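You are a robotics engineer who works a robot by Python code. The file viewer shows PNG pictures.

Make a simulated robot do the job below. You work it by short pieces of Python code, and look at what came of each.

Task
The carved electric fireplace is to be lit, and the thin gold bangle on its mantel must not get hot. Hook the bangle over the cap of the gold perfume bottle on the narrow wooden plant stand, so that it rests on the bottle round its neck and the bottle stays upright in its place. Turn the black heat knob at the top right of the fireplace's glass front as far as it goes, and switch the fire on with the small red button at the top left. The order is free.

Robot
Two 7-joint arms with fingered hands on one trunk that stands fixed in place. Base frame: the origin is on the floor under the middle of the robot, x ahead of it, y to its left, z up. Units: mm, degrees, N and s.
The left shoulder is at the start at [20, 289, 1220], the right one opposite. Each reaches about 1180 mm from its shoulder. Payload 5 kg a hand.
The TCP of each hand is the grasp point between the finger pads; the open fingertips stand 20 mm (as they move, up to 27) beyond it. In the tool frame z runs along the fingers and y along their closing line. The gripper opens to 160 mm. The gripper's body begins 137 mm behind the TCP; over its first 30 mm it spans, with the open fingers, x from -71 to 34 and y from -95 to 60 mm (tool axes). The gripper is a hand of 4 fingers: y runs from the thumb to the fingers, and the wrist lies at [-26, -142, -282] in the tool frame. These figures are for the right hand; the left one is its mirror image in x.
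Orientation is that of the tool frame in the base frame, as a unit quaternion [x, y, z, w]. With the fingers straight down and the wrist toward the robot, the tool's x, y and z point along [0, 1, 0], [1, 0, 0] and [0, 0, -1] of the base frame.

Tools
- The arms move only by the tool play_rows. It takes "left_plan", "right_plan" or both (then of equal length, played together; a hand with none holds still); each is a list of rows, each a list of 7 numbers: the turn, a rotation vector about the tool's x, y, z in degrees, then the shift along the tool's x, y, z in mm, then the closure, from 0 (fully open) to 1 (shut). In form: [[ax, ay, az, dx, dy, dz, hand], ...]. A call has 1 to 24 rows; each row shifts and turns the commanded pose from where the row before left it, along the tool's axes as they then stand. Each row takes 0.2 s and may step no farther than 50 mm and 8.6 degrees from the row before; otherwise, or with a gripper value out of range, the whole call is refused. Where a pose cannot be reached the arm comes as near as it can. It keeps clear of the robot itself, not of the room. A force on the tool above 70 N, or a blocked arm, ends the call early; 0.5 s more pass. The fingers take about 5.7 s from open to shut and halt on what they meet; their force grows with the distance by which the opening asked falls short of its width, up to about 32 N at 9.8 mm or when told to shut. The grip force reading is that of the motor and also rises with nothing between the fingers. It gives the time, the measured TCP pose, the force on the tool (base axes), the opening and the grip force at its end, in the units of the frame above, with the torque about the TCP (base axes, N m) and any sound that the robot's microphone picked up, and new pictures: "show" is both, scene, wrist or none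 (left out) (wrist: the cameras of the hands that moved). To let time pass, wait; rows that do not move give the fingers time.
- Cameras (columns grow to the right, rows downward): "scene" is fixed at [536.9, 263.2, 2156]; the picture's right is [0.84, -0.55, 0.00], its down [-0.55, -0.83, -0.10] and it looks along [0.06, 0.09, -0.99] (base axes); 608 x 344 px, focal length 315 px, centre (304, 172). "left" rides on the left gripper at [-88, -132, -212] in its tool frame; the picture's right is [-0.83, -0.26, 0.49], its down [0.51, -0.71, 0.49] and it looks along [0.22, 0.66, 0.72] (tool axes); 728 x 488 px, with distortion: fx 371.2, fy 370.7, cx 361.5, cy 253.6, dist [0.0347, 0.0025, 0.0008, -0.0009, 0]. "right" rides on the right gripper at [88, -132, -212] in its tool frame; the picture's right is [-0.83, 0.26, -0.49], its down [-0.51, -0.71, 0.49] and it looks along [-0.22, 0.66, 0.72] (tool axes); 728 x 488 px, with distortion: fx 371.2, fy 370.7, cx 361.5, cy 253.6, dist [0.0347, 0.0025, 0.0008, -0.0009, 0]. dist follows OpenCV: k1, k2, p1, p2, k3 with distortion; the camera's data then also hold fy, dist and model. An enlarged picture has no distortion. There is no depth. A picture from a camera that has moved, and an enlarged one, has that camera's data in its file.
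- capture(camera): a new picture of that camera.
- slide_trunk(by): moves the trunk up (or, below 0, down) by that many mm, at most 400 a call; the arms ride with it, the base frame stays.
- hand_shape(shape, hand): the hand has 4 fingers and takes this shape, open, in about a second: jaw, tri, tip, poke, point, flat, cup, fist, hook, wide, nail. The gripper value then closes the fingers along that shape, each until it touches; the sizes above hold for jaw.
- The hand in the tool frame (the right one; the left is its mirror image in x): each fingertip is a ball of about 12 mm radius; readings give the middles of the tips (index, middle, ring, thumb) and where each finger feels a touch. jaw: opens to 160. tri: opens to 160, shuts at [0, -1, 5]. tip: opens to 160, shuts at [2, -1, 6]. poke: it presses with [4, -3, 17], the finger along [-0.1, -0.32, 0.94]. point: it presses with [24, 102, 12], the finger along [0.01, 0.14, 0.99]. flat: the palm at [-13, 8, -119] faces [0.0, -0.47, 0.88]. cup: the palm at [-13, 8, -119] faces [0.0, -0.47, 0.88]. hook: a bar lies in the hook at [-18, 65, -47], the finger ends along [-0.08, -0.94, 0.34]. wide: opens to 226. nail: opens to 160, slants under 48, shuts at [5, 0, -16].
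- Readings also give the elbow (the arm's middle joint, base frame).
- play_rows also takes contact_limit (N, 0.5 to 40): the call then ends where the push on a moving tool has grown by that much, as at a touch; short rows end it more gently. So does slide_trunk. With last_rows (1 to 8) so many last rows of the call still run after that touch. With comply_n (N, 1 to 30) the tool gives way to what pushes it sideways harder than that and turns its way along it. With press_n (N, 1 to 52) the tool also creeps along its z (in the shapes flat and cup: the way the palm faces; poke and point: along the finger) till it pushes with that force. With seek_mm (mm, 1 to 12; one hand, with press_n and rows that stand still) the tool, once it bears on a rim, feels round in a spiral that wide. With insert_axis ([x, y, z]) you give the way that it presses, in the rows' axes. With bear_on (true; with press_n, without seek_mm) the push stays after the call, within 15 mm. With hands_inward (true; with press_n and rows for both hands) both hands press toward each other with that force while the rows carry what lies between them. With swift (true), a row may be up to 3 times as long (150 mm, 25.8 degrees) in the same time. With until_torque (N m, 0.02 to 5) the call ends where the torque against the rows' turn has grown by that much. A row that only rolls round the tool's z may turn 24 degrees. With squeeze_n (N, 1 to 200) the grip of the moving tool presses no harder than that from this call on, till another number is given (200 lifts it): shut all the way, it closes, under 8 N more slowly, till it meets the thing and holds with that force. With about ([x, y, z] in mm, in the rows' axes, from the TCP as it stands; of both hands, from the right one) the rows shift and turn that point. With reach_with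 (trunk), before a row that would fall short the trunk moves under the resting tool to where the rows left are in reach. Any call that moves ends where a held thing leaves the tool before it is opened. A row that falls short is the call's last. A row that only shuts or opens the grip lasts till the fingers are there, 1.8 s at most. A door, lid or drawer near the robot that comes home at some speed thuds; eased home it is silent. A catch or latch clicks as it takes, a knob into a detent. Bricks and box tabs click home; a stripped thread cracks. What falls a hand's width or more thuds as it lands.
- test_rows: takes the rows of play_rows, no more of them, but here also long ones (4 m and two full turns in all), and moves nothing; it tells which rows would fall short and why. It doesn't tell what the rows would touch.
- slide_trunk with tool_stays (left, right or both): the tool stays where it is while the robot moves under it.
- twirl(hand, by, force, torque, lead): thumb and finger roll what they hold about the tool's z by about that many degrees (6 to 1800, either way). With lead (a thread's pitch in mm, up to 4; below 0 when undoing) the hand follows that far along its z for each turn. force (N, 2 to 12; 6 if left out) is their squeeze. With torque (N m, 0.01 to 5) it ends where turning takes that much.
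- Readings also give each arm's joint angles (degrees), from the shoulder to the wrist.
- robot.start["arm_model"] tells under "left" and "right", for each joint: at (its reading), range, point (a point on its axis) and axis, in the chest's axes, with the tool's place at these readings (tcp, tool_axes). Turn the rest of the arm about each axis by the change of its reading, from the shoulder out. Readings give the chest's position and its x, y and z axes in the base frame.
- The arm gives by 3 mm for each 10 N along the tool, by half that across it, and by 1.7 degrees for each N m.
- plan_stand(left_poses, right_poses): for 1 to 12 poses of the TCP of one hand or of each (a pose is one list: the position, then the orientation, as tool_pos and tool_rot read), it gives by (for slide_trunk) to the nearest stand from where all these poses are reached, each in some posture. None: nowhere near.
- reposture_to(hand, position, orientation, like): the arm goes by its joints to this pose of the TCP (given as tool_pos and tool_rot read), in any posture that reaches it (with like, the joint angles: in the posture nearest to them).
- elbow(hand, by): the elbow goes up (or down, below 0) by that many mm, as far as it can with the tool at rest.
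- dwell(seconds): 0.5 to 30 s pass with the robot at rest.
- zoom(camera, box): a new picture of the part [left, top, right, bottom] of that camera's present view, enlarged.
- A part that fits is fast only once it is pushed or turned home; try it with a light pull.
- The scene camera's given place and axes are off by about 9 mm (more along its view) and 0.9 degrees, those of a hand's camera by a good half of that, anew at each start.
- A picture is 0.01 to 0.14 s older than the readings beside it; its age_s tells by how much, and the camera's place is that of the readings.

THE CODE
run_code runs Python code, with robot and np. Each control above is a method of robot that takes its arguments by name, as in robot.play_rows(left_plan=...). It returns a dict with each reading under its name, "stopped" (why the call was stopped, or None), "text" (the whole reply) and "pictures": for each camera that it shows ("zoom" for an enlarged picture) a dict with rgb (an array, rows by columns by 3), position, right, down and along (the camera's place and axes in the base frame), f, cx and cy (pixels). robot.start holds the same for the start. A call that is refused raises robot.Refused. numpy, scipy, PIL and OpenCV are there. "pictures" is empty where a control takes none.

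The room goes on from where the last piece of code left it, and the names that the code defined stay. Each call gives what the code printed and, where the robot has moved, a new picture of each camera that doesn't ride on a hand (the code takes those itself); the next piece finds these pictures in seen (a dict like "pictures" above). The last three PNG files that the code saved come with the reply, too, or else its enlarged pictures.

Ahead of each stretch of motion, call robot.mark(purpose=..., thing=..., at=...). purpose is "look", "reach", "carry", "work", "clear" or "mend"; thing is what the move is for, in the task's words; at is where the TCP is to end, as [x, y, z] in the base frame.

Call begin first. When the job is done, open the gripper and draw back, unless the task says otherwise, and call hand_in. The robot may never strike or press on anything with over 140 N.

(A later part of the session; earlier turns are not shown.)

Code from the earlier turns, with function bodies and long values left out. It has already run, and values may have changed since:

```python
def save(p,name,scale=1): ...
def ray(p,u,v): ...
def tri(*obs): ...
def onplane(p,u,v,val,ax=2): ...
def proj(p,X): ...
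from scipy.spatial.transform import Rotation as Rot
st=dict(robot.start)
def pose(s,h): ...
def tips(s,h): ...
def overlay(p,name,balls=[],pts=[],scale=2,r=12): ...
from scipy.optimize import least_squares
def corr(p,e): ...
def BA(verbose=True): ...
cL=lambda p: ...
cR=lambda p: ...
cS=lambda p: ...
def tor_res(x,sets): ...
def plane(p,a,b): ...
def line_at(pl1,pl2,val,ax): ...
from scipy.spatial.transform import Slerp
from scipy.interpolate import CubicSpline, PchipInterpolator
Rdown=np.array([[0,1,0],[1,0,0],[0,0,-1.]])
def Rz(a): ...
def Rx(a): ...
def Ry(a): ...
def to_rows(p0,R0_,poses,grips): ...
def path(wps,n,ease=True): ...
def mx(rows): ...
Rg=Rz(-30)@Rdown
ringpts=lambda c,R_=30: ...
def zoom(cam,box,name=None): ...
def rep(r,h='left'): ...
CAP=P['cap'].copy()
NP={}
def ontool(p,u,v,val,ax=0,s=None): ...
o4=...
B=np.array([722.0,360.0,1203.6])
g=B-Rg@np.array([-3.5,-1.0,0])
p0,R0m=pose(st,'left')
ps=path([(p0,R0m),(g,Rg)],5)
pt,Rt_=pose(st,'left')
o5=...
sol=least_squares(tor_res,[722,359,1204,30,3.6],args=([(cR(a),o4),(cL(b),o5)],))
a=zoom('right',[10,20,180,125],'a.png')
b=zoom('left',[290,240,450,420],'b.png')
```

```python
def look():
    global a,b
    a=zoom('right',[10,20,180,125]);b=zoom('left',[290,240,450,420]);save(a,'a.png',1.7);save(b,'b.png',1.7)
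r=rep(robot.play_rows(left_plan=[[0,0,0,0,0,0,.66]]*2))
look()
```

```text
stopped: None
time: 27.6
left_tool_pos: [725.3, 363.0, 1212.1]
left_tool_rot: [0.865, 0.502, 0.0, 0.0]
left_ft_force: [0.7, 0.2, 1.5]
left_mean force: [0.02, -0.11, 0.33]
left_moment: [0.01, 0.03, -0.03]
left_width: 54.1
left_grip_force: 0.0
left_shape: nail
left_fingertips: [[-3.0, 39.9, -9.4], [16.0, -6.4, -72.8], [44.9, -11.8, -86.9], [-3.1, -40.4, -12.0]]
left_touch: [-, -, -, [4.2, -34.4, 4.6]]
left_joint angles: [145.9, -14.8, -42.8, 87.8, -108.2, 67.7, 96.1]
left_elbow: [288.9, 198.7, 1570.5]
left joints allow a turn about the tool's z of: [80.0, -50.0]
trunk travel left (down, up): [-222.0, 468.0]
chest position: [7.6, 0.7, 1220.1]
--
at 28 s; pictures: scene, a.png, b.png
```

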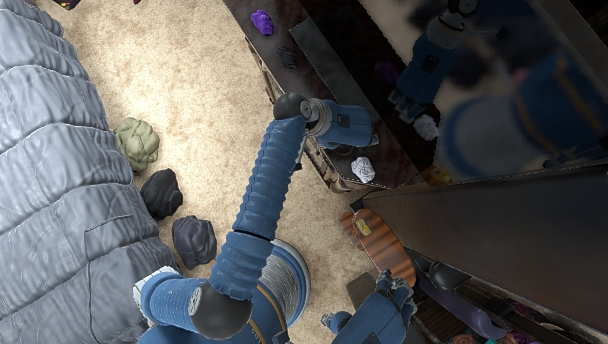

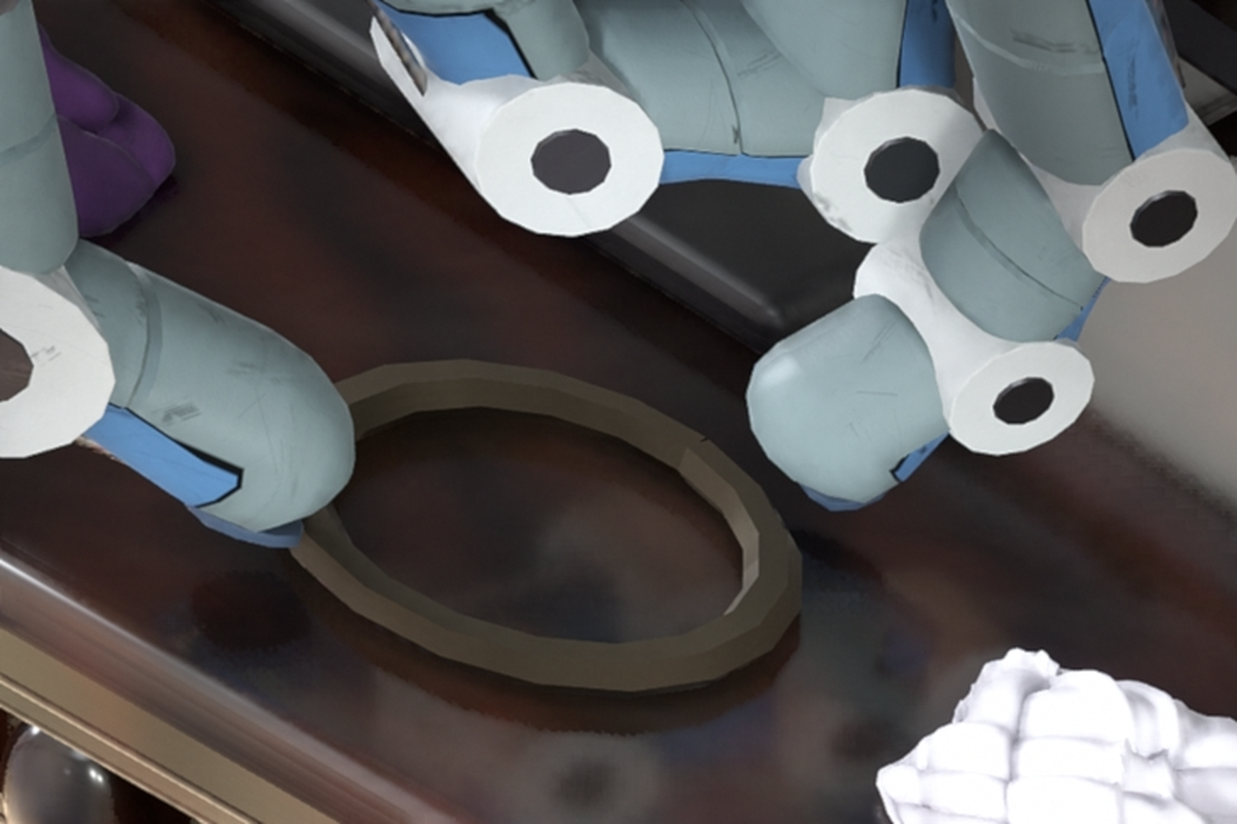

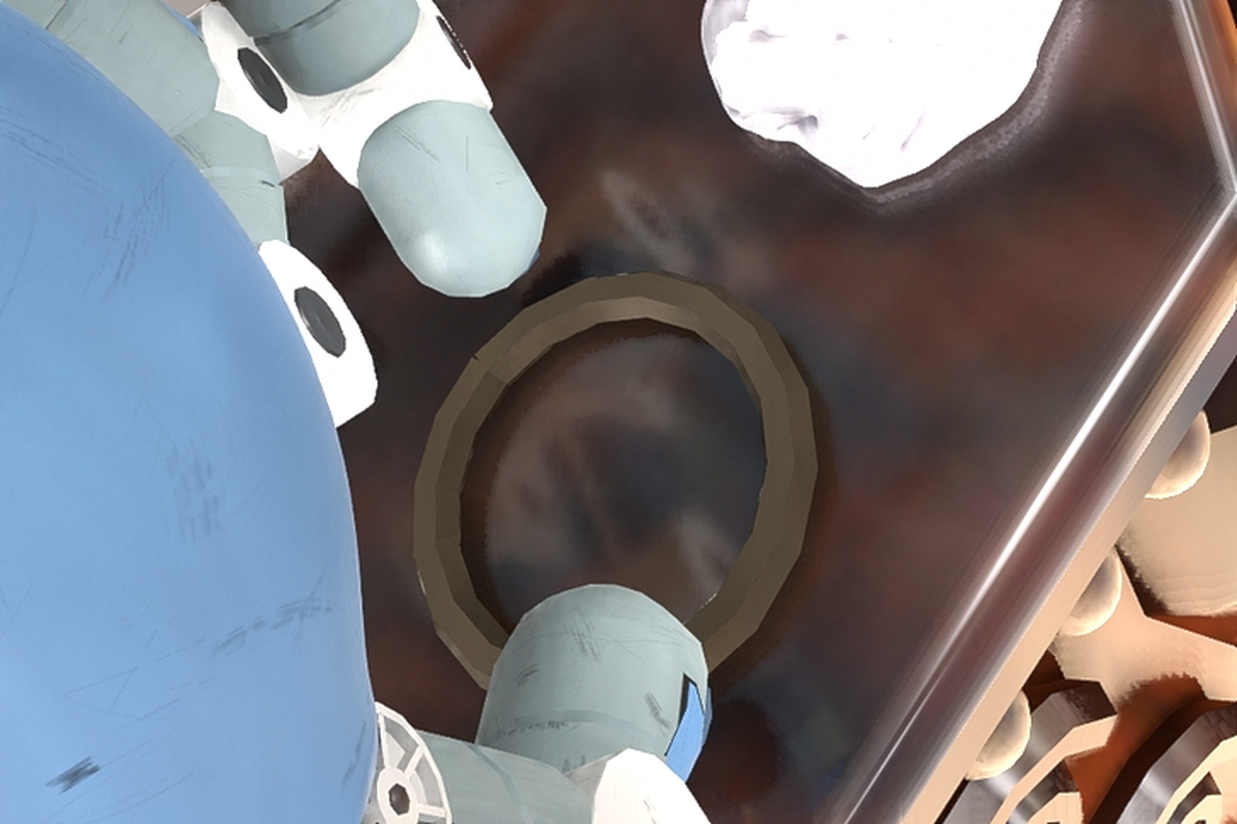

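```python
r=rep(robot.play_rows(left_plan=[[-0.4,0,0,0,-1.5,0,.66],[-0.4,0,0,0,-1.0,0.5,.66]]+[[0,0,0,0,0,1.0,.66]]*8,contact_limit=2.5))
look()
```

```text
stopped: stopped in row 9 (left hand): the force on the tool changed by as much as was asked; the commanded pose now lies on the row's line, as far along as the tool got
time: 30.0
left_tool_pos: [721.5, 365.2, 1207.3]
left_tool_rot: [0.864, 0.503, 0.003, 0.005]
left_ft_force: [-0.6, -0.8, 0.8]
left_moment: [-0.02, -0.02, 0.03]
left_width: 54.6
left_grip_force: 0.0
left_shape: nail
left_fingertips: [[-3.0, 39.9, -9.4], [16.0, -6.4, -72.8], [44.9, -11.8, -86.9], [-2.3, -41.0, -11.8]]
left_touch: [[-4.1, 32.4, -0.6], -, -, [-1.6, -33.1, -1.1]]
left_joint angles: [146.1, -14.6, -42.5, 89.0, -107.4, 67.2, 94.7]
left_elbow: [287.4, 197.5, 1570.4]
left joints allow a turn about the tool's z of: [80.0, -50.0]
trunk travel left (down, up): [-222.0, 468.0]
chest position: [7.5, 0.7, 1220.1]
stopped in row 9 (left hand): the force on the tool changed by as much as was asked; the commanded pose now lies on the row's line, as far along as the tool got
--
at 30 s; pictures: scene, a.png, b.png
```

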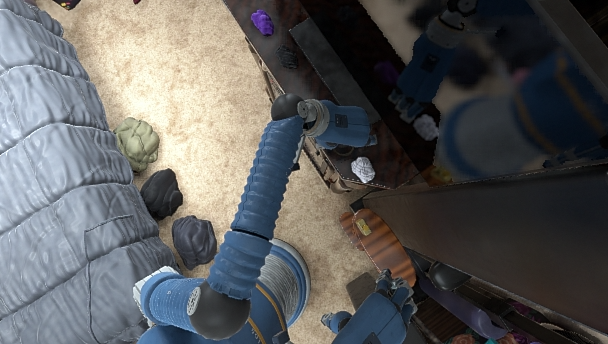

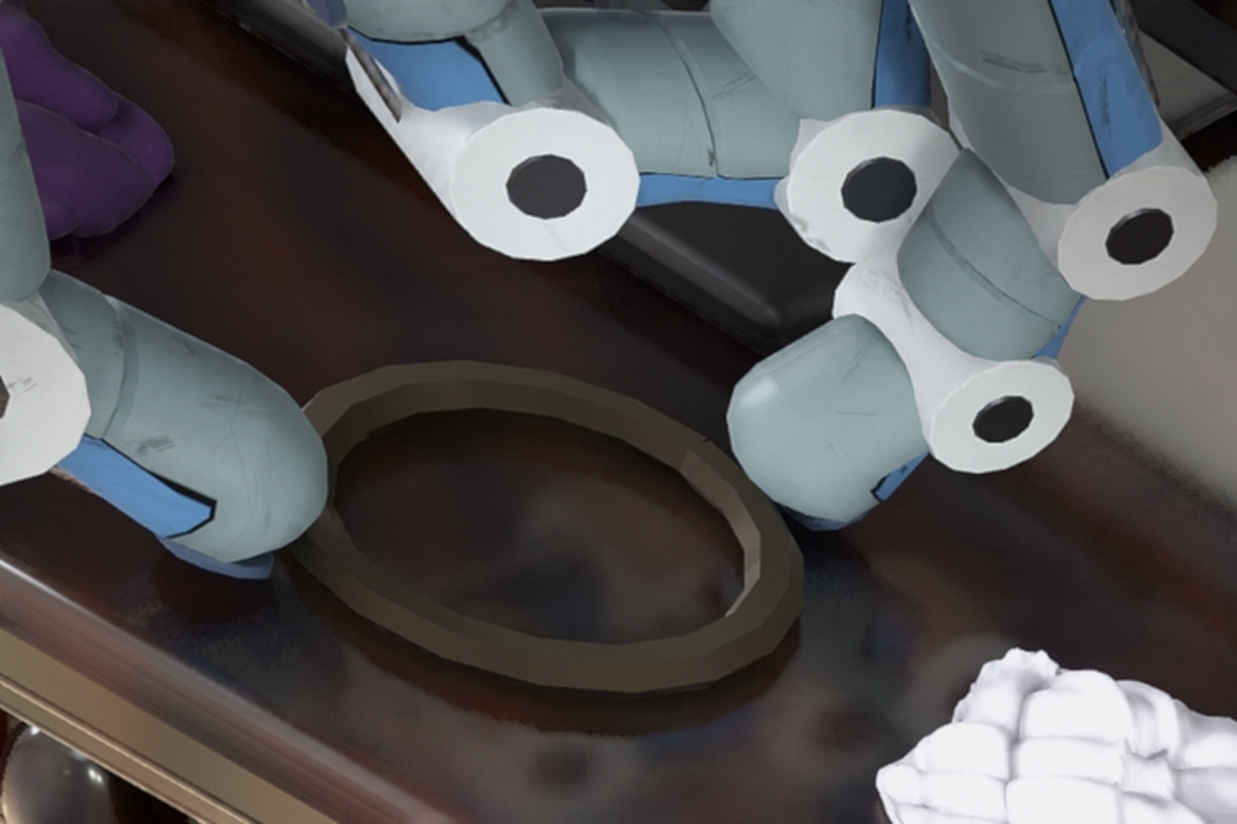

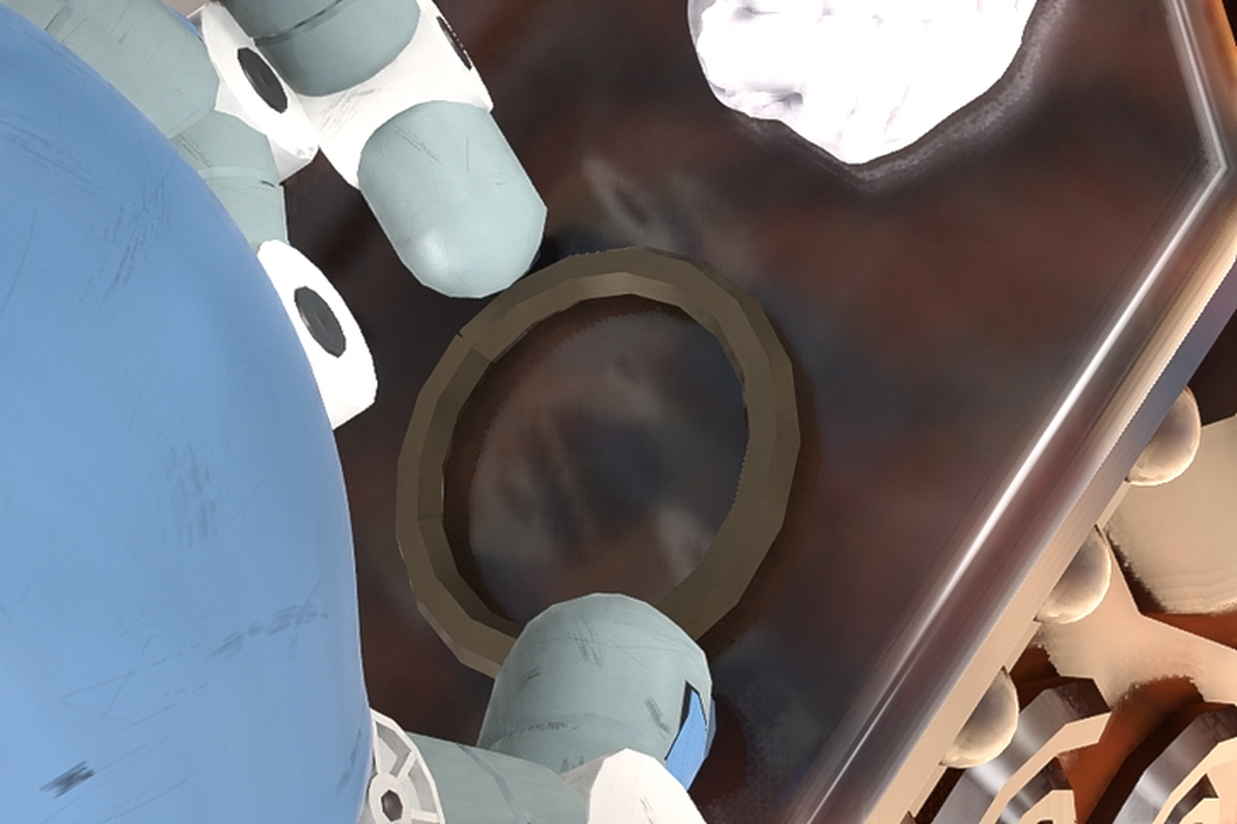

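```python
r=rep(robot.play_rows(left_plan=[[0,0,0,0,0,0,.66]]*2+[[0,0,0,0,0,0,1.0]]*3,press_n=4,squeeze_n=5))
look()
```

```text
stopped: None
time: 31.6
left_tool_pos: [721.9, 363.6, 1207.8]
left_tool_rot: [0.864, 0.503, 0.003, 0.005]
left_ft_force: [-0.6, 0.4, 4.4]
left_mean force: [0.01, 0.8, 4.08]
left_moment: [0.01, 0.05, 0.05]
left_width: 53.3
left_grip_force: 5.3
left_shape: nail
left_fingertips: [[-2.3, 37.7, -9.8], [16.1, -6.8, -87.6], [45.2, -9.6, -99.3], [-1.5, -39.7, -12.8]]
left_touch: [[-4.4, 32.8, 1.3], -, -, [-1.1, -33.9, -0.3]]
left_joint angles: [146.2, -14.6, -42.5, 89.1, -107.3, 67.1, 94.8]
left_elbow: [283.1, 199.7, 1570.2]
left joints allow a turn about the tool's z of: [80.0, -50.0]
trunk travel left (down, up): [-222.0, 468.0]
chest position: [7.1, 0.6, 1220.2]
--
at 32 s; pictures: scene, a.png, b.png
```

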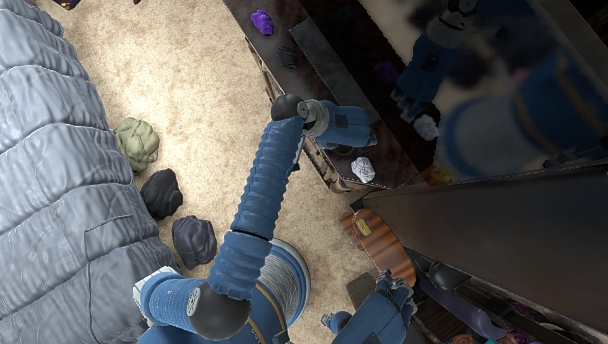

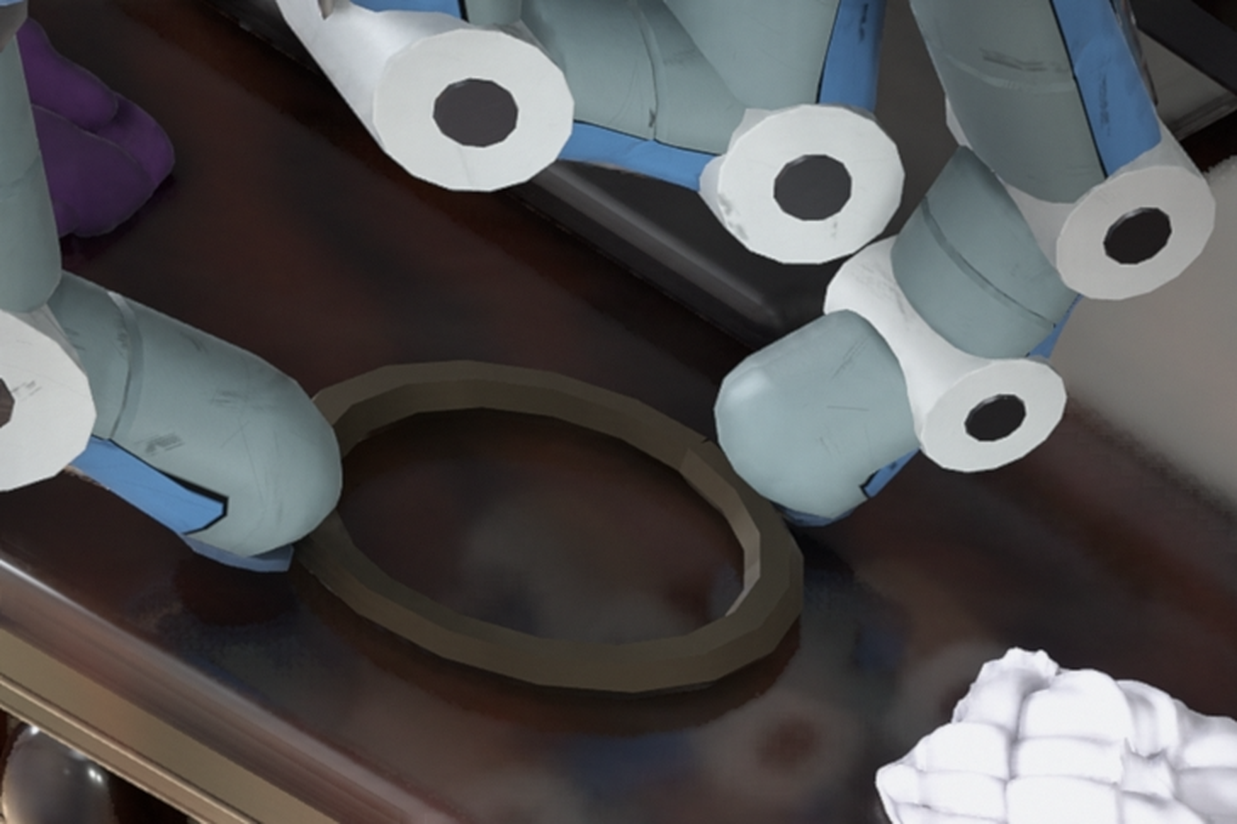

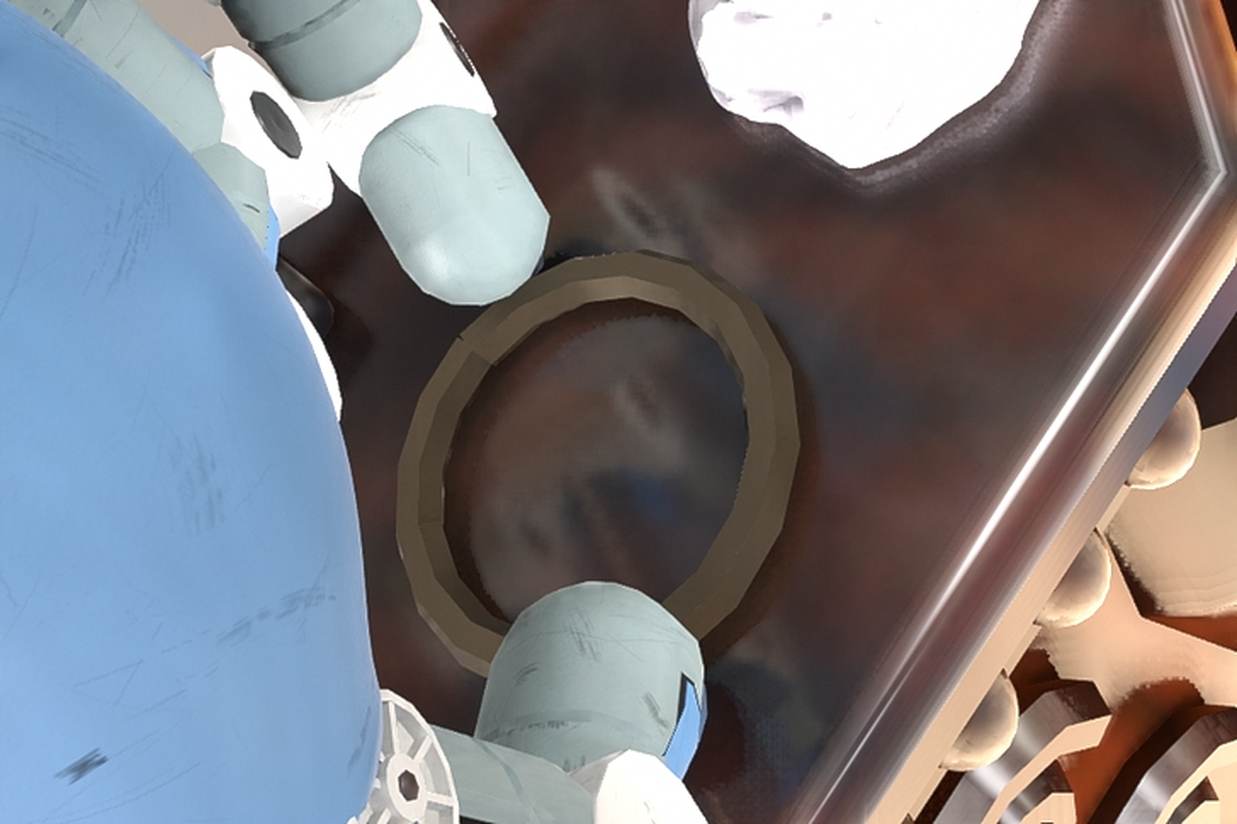

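```python
robot.mark(purpose='carry',thing='thin gold bangle',at=[float(CAP[0]),float(CAP[1]),952.0])
r=rep(robot.play_rows(left_plan=[[0,0,0,0,0,-d,1.0] for d in (2,4,6,6,4)]))
look()
```

```text
stopped: None
time: 33.0
left_tool_pos: [722.0, 363.9, 1229.3]
left_tool_rot: [0.865, 0.501, 0.004, 0.005]
left_ft_force: [0.5, 0.0, -0.1]
left_moment: [0.04, 0.0, 0.05]
left_width: 52.8
left_grip_force: 4.5
left_shape: nail
left_fingertips: [[-3.2, 37.9, -9.5], [15.4, -4.0, -88.4], [44.9, -8.8, -99.9], [-2.2, -38.5, -12.5]]
left_touch: [[-6.6, 33.2, 2.8], -, -, [-1.4, -33.4, 1.9]]
left_joint angles: [146.7, -14.7, -43.4, 87.2, -108.4, 68.8, 96.7]
left_elbow: [284.3, 199.3, 1573.3]
left joints allow a turn about the tool's z of: [80.0, -50.0]
trunk travel left (down, up): [-222.0, 468.0]
chest position: [7.5, 0.7, 1220.1]
--
at 33 s; pictures: scene, a.png, b.png
```

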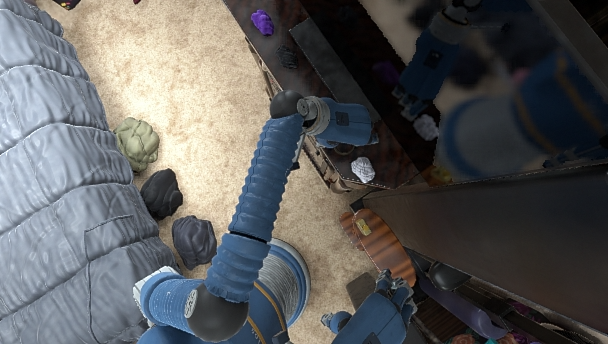

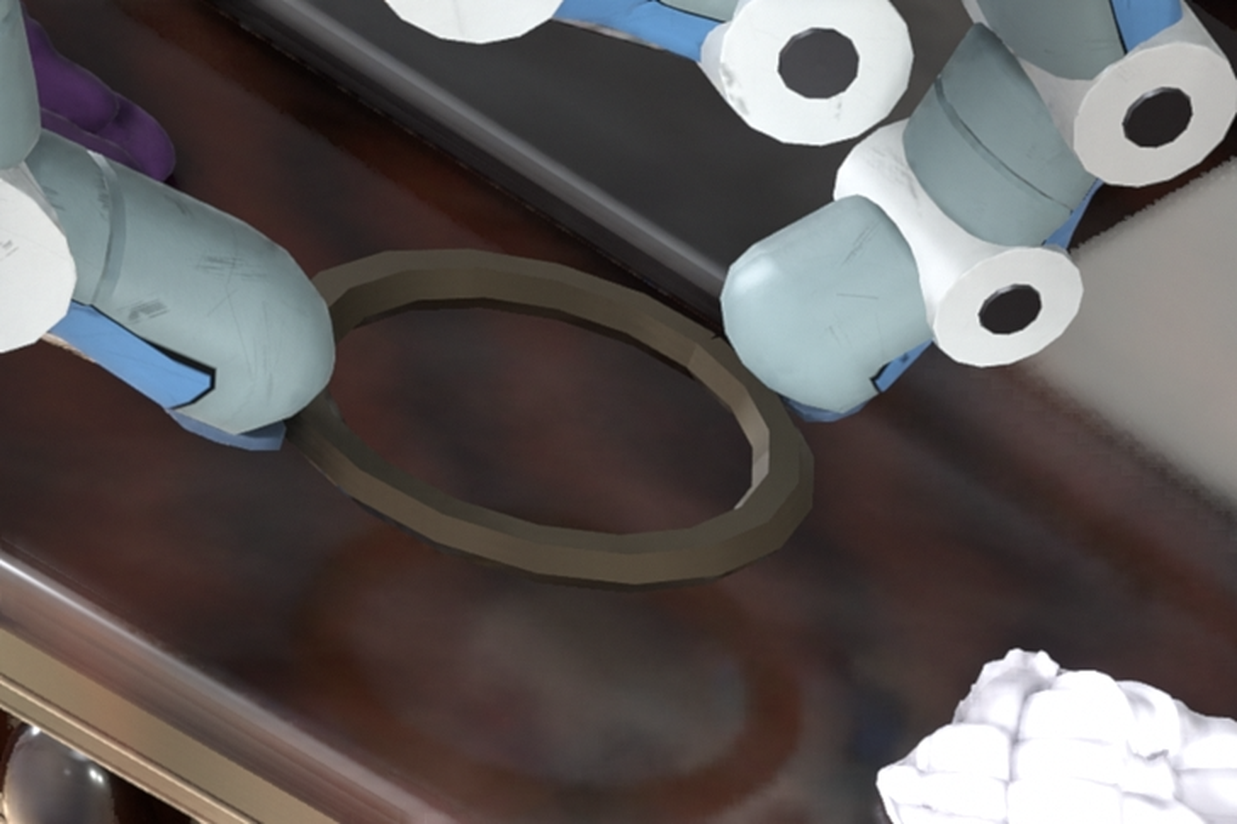

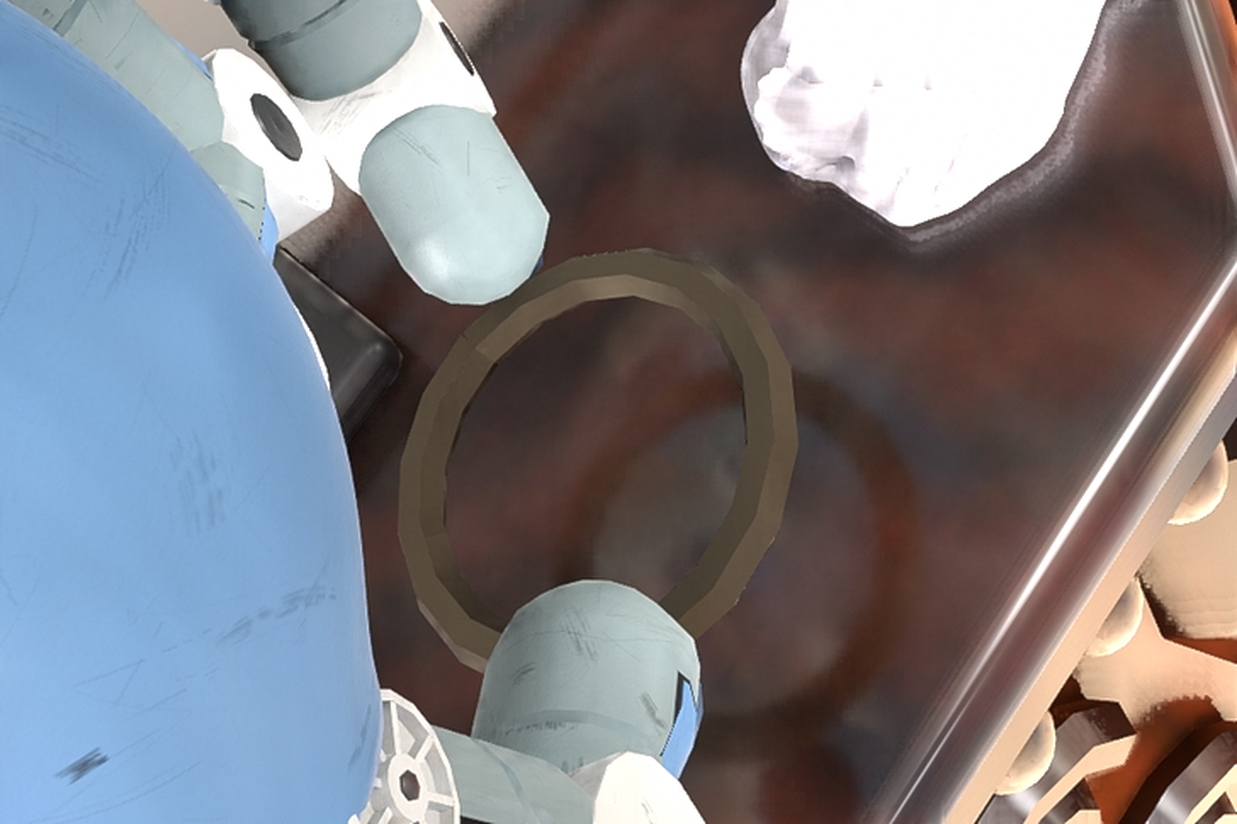

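```python
b_prev=b;a_prev=a
r=rep(robot.dwell(seconds=1.0))
look()
A=np.asarray(b_prev['rgb']).astype(float).mean(2);Bm=np.asarray(b['rgb']).astype(float).mean(2)
save({'rgb':np.clip(np.stack([A,Bm,Bm],2)*2,0,255)},'c.png',1.7)
```

```text
stopped: None
time: 34.0
left_tool_pos: [722.0, 364.1, 1228.9]
left_tool_rot: [0.865, 0.503, 0.003, 0.004]
left_ft_force: [-0.3, -0.8, 0.2]
left_mean force: [0.03, 0.13, -0.13]
left_moment: [0.0, 0.02, 0.02]
left_width: 51.8
left_grip_force: 4.7
left_shape: nail
left_fingertips: [[-2.5, 38.1, -11.4], [15.4, -4.0, -88.4], [44.9, -8.8, -99.9], [-1.9, -39.1, -12.9]]
left_touch: [[-8.4, 33.7, 3.6], -, -, [-1.5, -32.4, 1.3]]
left_joint angles: [146.7, -14.6, -43.4, 87.3, -108.4, 68.8, 96.7]
left_elbow: [284.3, 199.3, 1573.3]
trunk travel left (down, up): [-222.0, 468.0]
chest position: [7.6, 0.7, 1220.1]
--
at 34 s; pictures: scene, a.png, b.png, c.png
```

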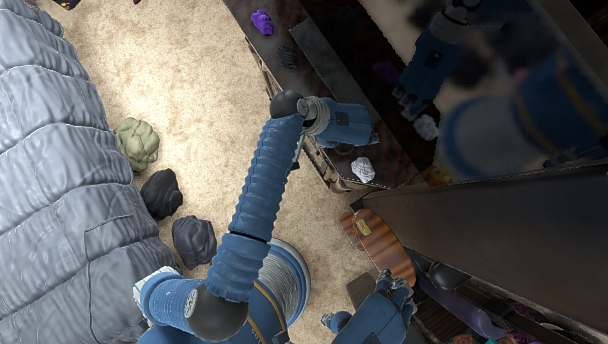

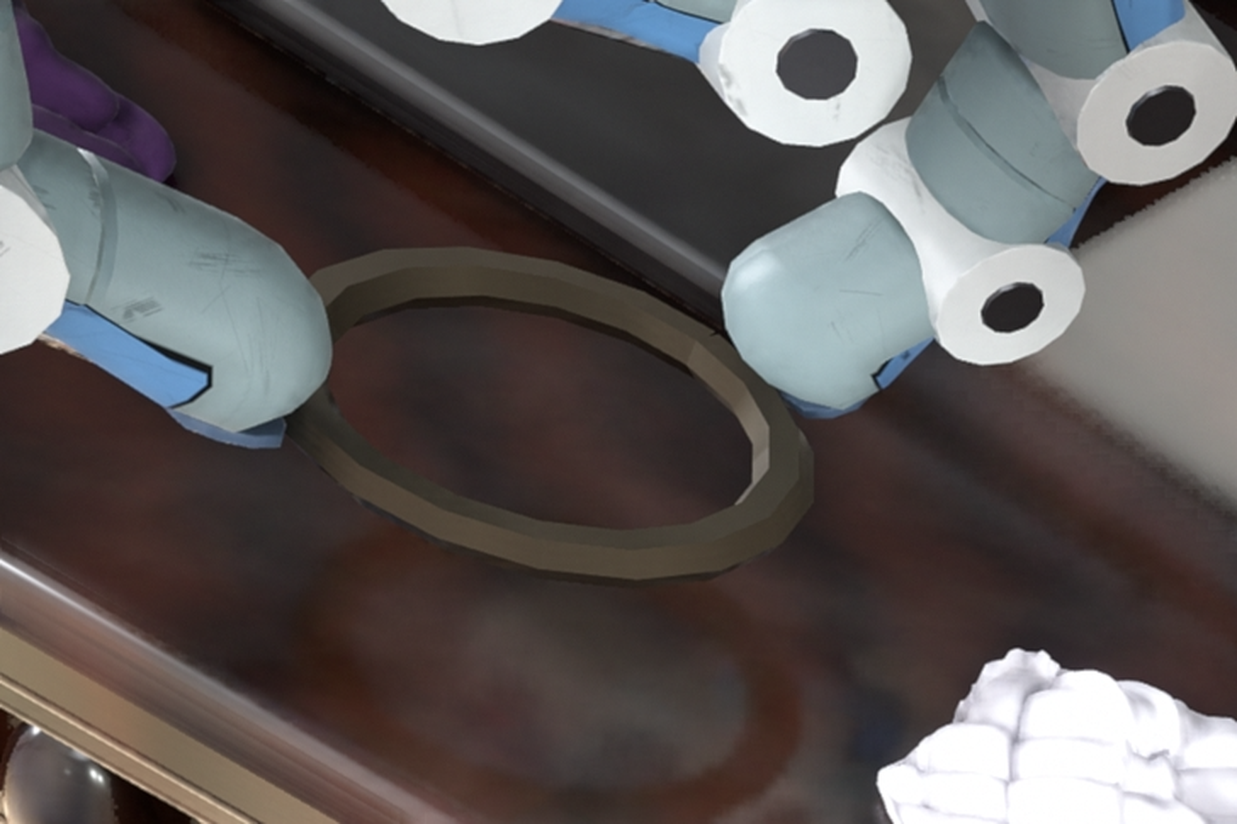

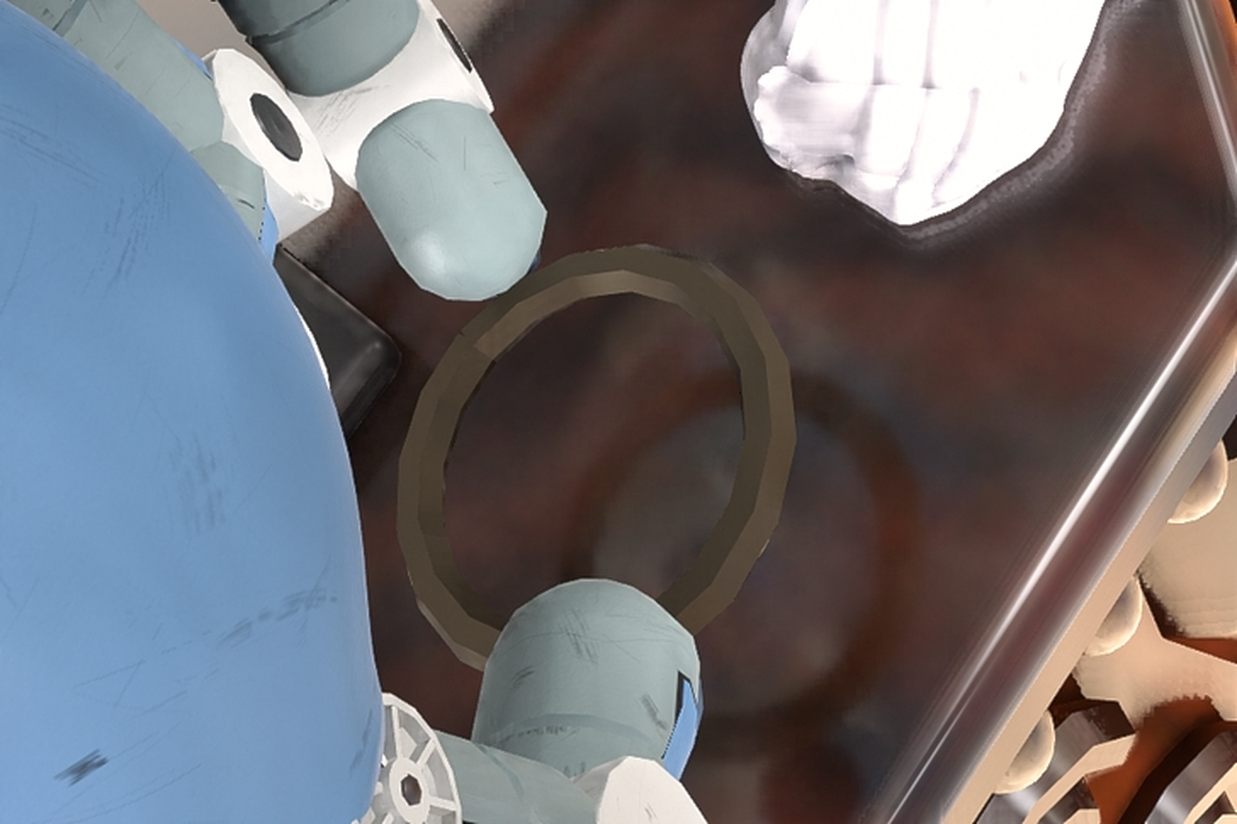

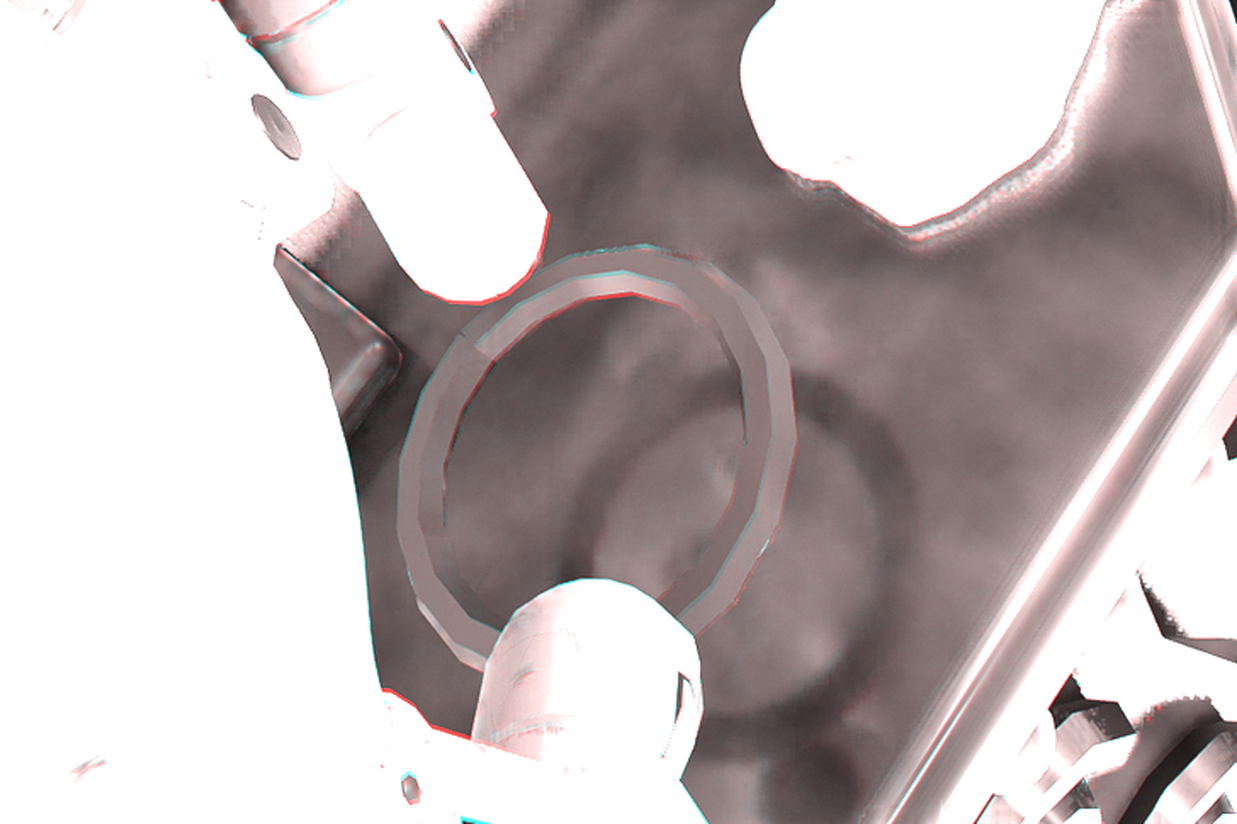

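```python
Rp_=Rz(-42)@Rdown
ringT=np.array([-3.5,0.3,3.5])
above=CAP+[0,0,22]-Rp_@ringT
p0,R0m=pose(st,'left')
def spath(wps,n):
    # smooth B-spline-like path, even speed with eased ends
    from scipy.ndimage import gaussian_filter1d
    Pp=np.array([w[0] for w in wps],float);Rs=Rot.from_matrix(np.array([w[1] for w in wps]))
    seg=[max(np.linalg.norm(Pp[i+1]-Pp[i]),np.degrees((Rs[i].inv()*Rs[i+1]).magnitude())*5.8,1e-3) for i in range(len(wps)-1)]
    s=np.concatenate([[0],np.cumsum(seg)]);s/=s[-1]
    k=np.arange(n)+.5;ramp=max(1,min(5,n/3));v=np.minimum(1,np.minimum(k,n-k)/ramp+.05);t=np.clip(np.cumsum(v)/v.sum(),0,1)
    f=CubicSpline(s,Pp,bc_type='natural');sl=Slerp(s,Rs)
    return [(f(x),sl(x).as_matrix()) for x in t]
ps=spath([(p0,R0m),(np.array([682,315,1258.]),Rz(-33)@Rdown),(np.array([638,195,1243.]),Rz(-39)@Rdown),(np.array([643,118,1135.]),Rp_),(above,Rp_)],24)
rows=to_rows(p0,R0m,ps,[1.0]*24);print(mx(rows));print(np.array([p for p,_ in ps]).round(0))
t=robot.test_rows(left_plan=rows);print(t['text'])
if t['text'].startswith('every row'):
    r=rep(robot.play_rows(left_plan=rows))
    Lc=zoom('left',[300,250,470,430]);overlay(cL(Lc),'a.png',[],[CAP]+ringpts(CAP,10.5),scale=2)
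    Rc=zoom('right',[180,280,290,370]);overlay(cR(Rc),'b.png',[],[CAP],scale=2)
    save(robot.capture(camera='left')['pictures']['left'],'c.png',1.5)
```

```text
(np.float64(1.1), np.float64(25.3))
[[ 720.  362. 1231.]
 [ 715.  356. 1235.]
 [ 707.  348. 1241.]
 [ 696.  335. 1249.]
 [ 684.  318. 1257.]
 [ 672.  297. 1262.]
 [ 661.  275. 1264.]
 [ 652.  251. 1263.]
 [ 645.  228. 1258.]
 [ 640.  205. 1249.]
 [ 637.  185. 1236.]
 [ 636.  167. 1220.]
 [ 636.  152. 1201.]
 [ 638.  139. 1180.]
 [ 640.  128. 1158.]
 [ 643.  118. 1135.]
 [ 646.  110. 1112.]
 [ 648.  103. 1089.]
 [ 651.   97. 1066.]
 [ 653.   92. 1044.]
 [ 655.   88. 1026.]
 [ 657.   85. 1014.]
 [ 658.   84. 1005.]
 [ 658.   83. 1002.]]
every row is in reach
left fingertips at the last pose, as now bent (base frame): [[684.0, 55.0, 1013.0], [665.0, 98.0, 1091.0], [682.0, 122.0, 1102.0], [627.0, 108.0, 1015.0]]
stopped: None
time: 39.9
left_tool_pos: [658.6, 83.4, 1001.7]
left_tool_rot: [0.914, 0.405, 0.002, 0.0]
left_ft_force: [-0.6, 0.0, 0.1]
left_moment: [0.0, -0.01, -0.02]
left_width: 51.8
left_grip_force: 4.8
left_shape: nail
left_fingertips: [[-2.5, 38.1, -11.4], [15.4, -4.0, -88.4], [44.7, -7.7, -100.6], [-1.9, -39.1, -12.9]]
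left_touch: [[-8.3, 34.1, 3.1], -, -, [-1.4, -33.1, 1.2]]
left_joint angles: [149.2, -4.2, 8.6, 109.7, -108.9, 19.1, 82.2]
left_elbow: [277.0, 252.0, 1586.3]
left joints allow a turn about the tool's z of: [140.0, -70.0]
trunk travel left (down, up): [-222.0, 468.0]
chest position: [8.3, 0.2, 1220.0]
--
at 40 s; pictures: scene, a.png, b.png, c.png
```

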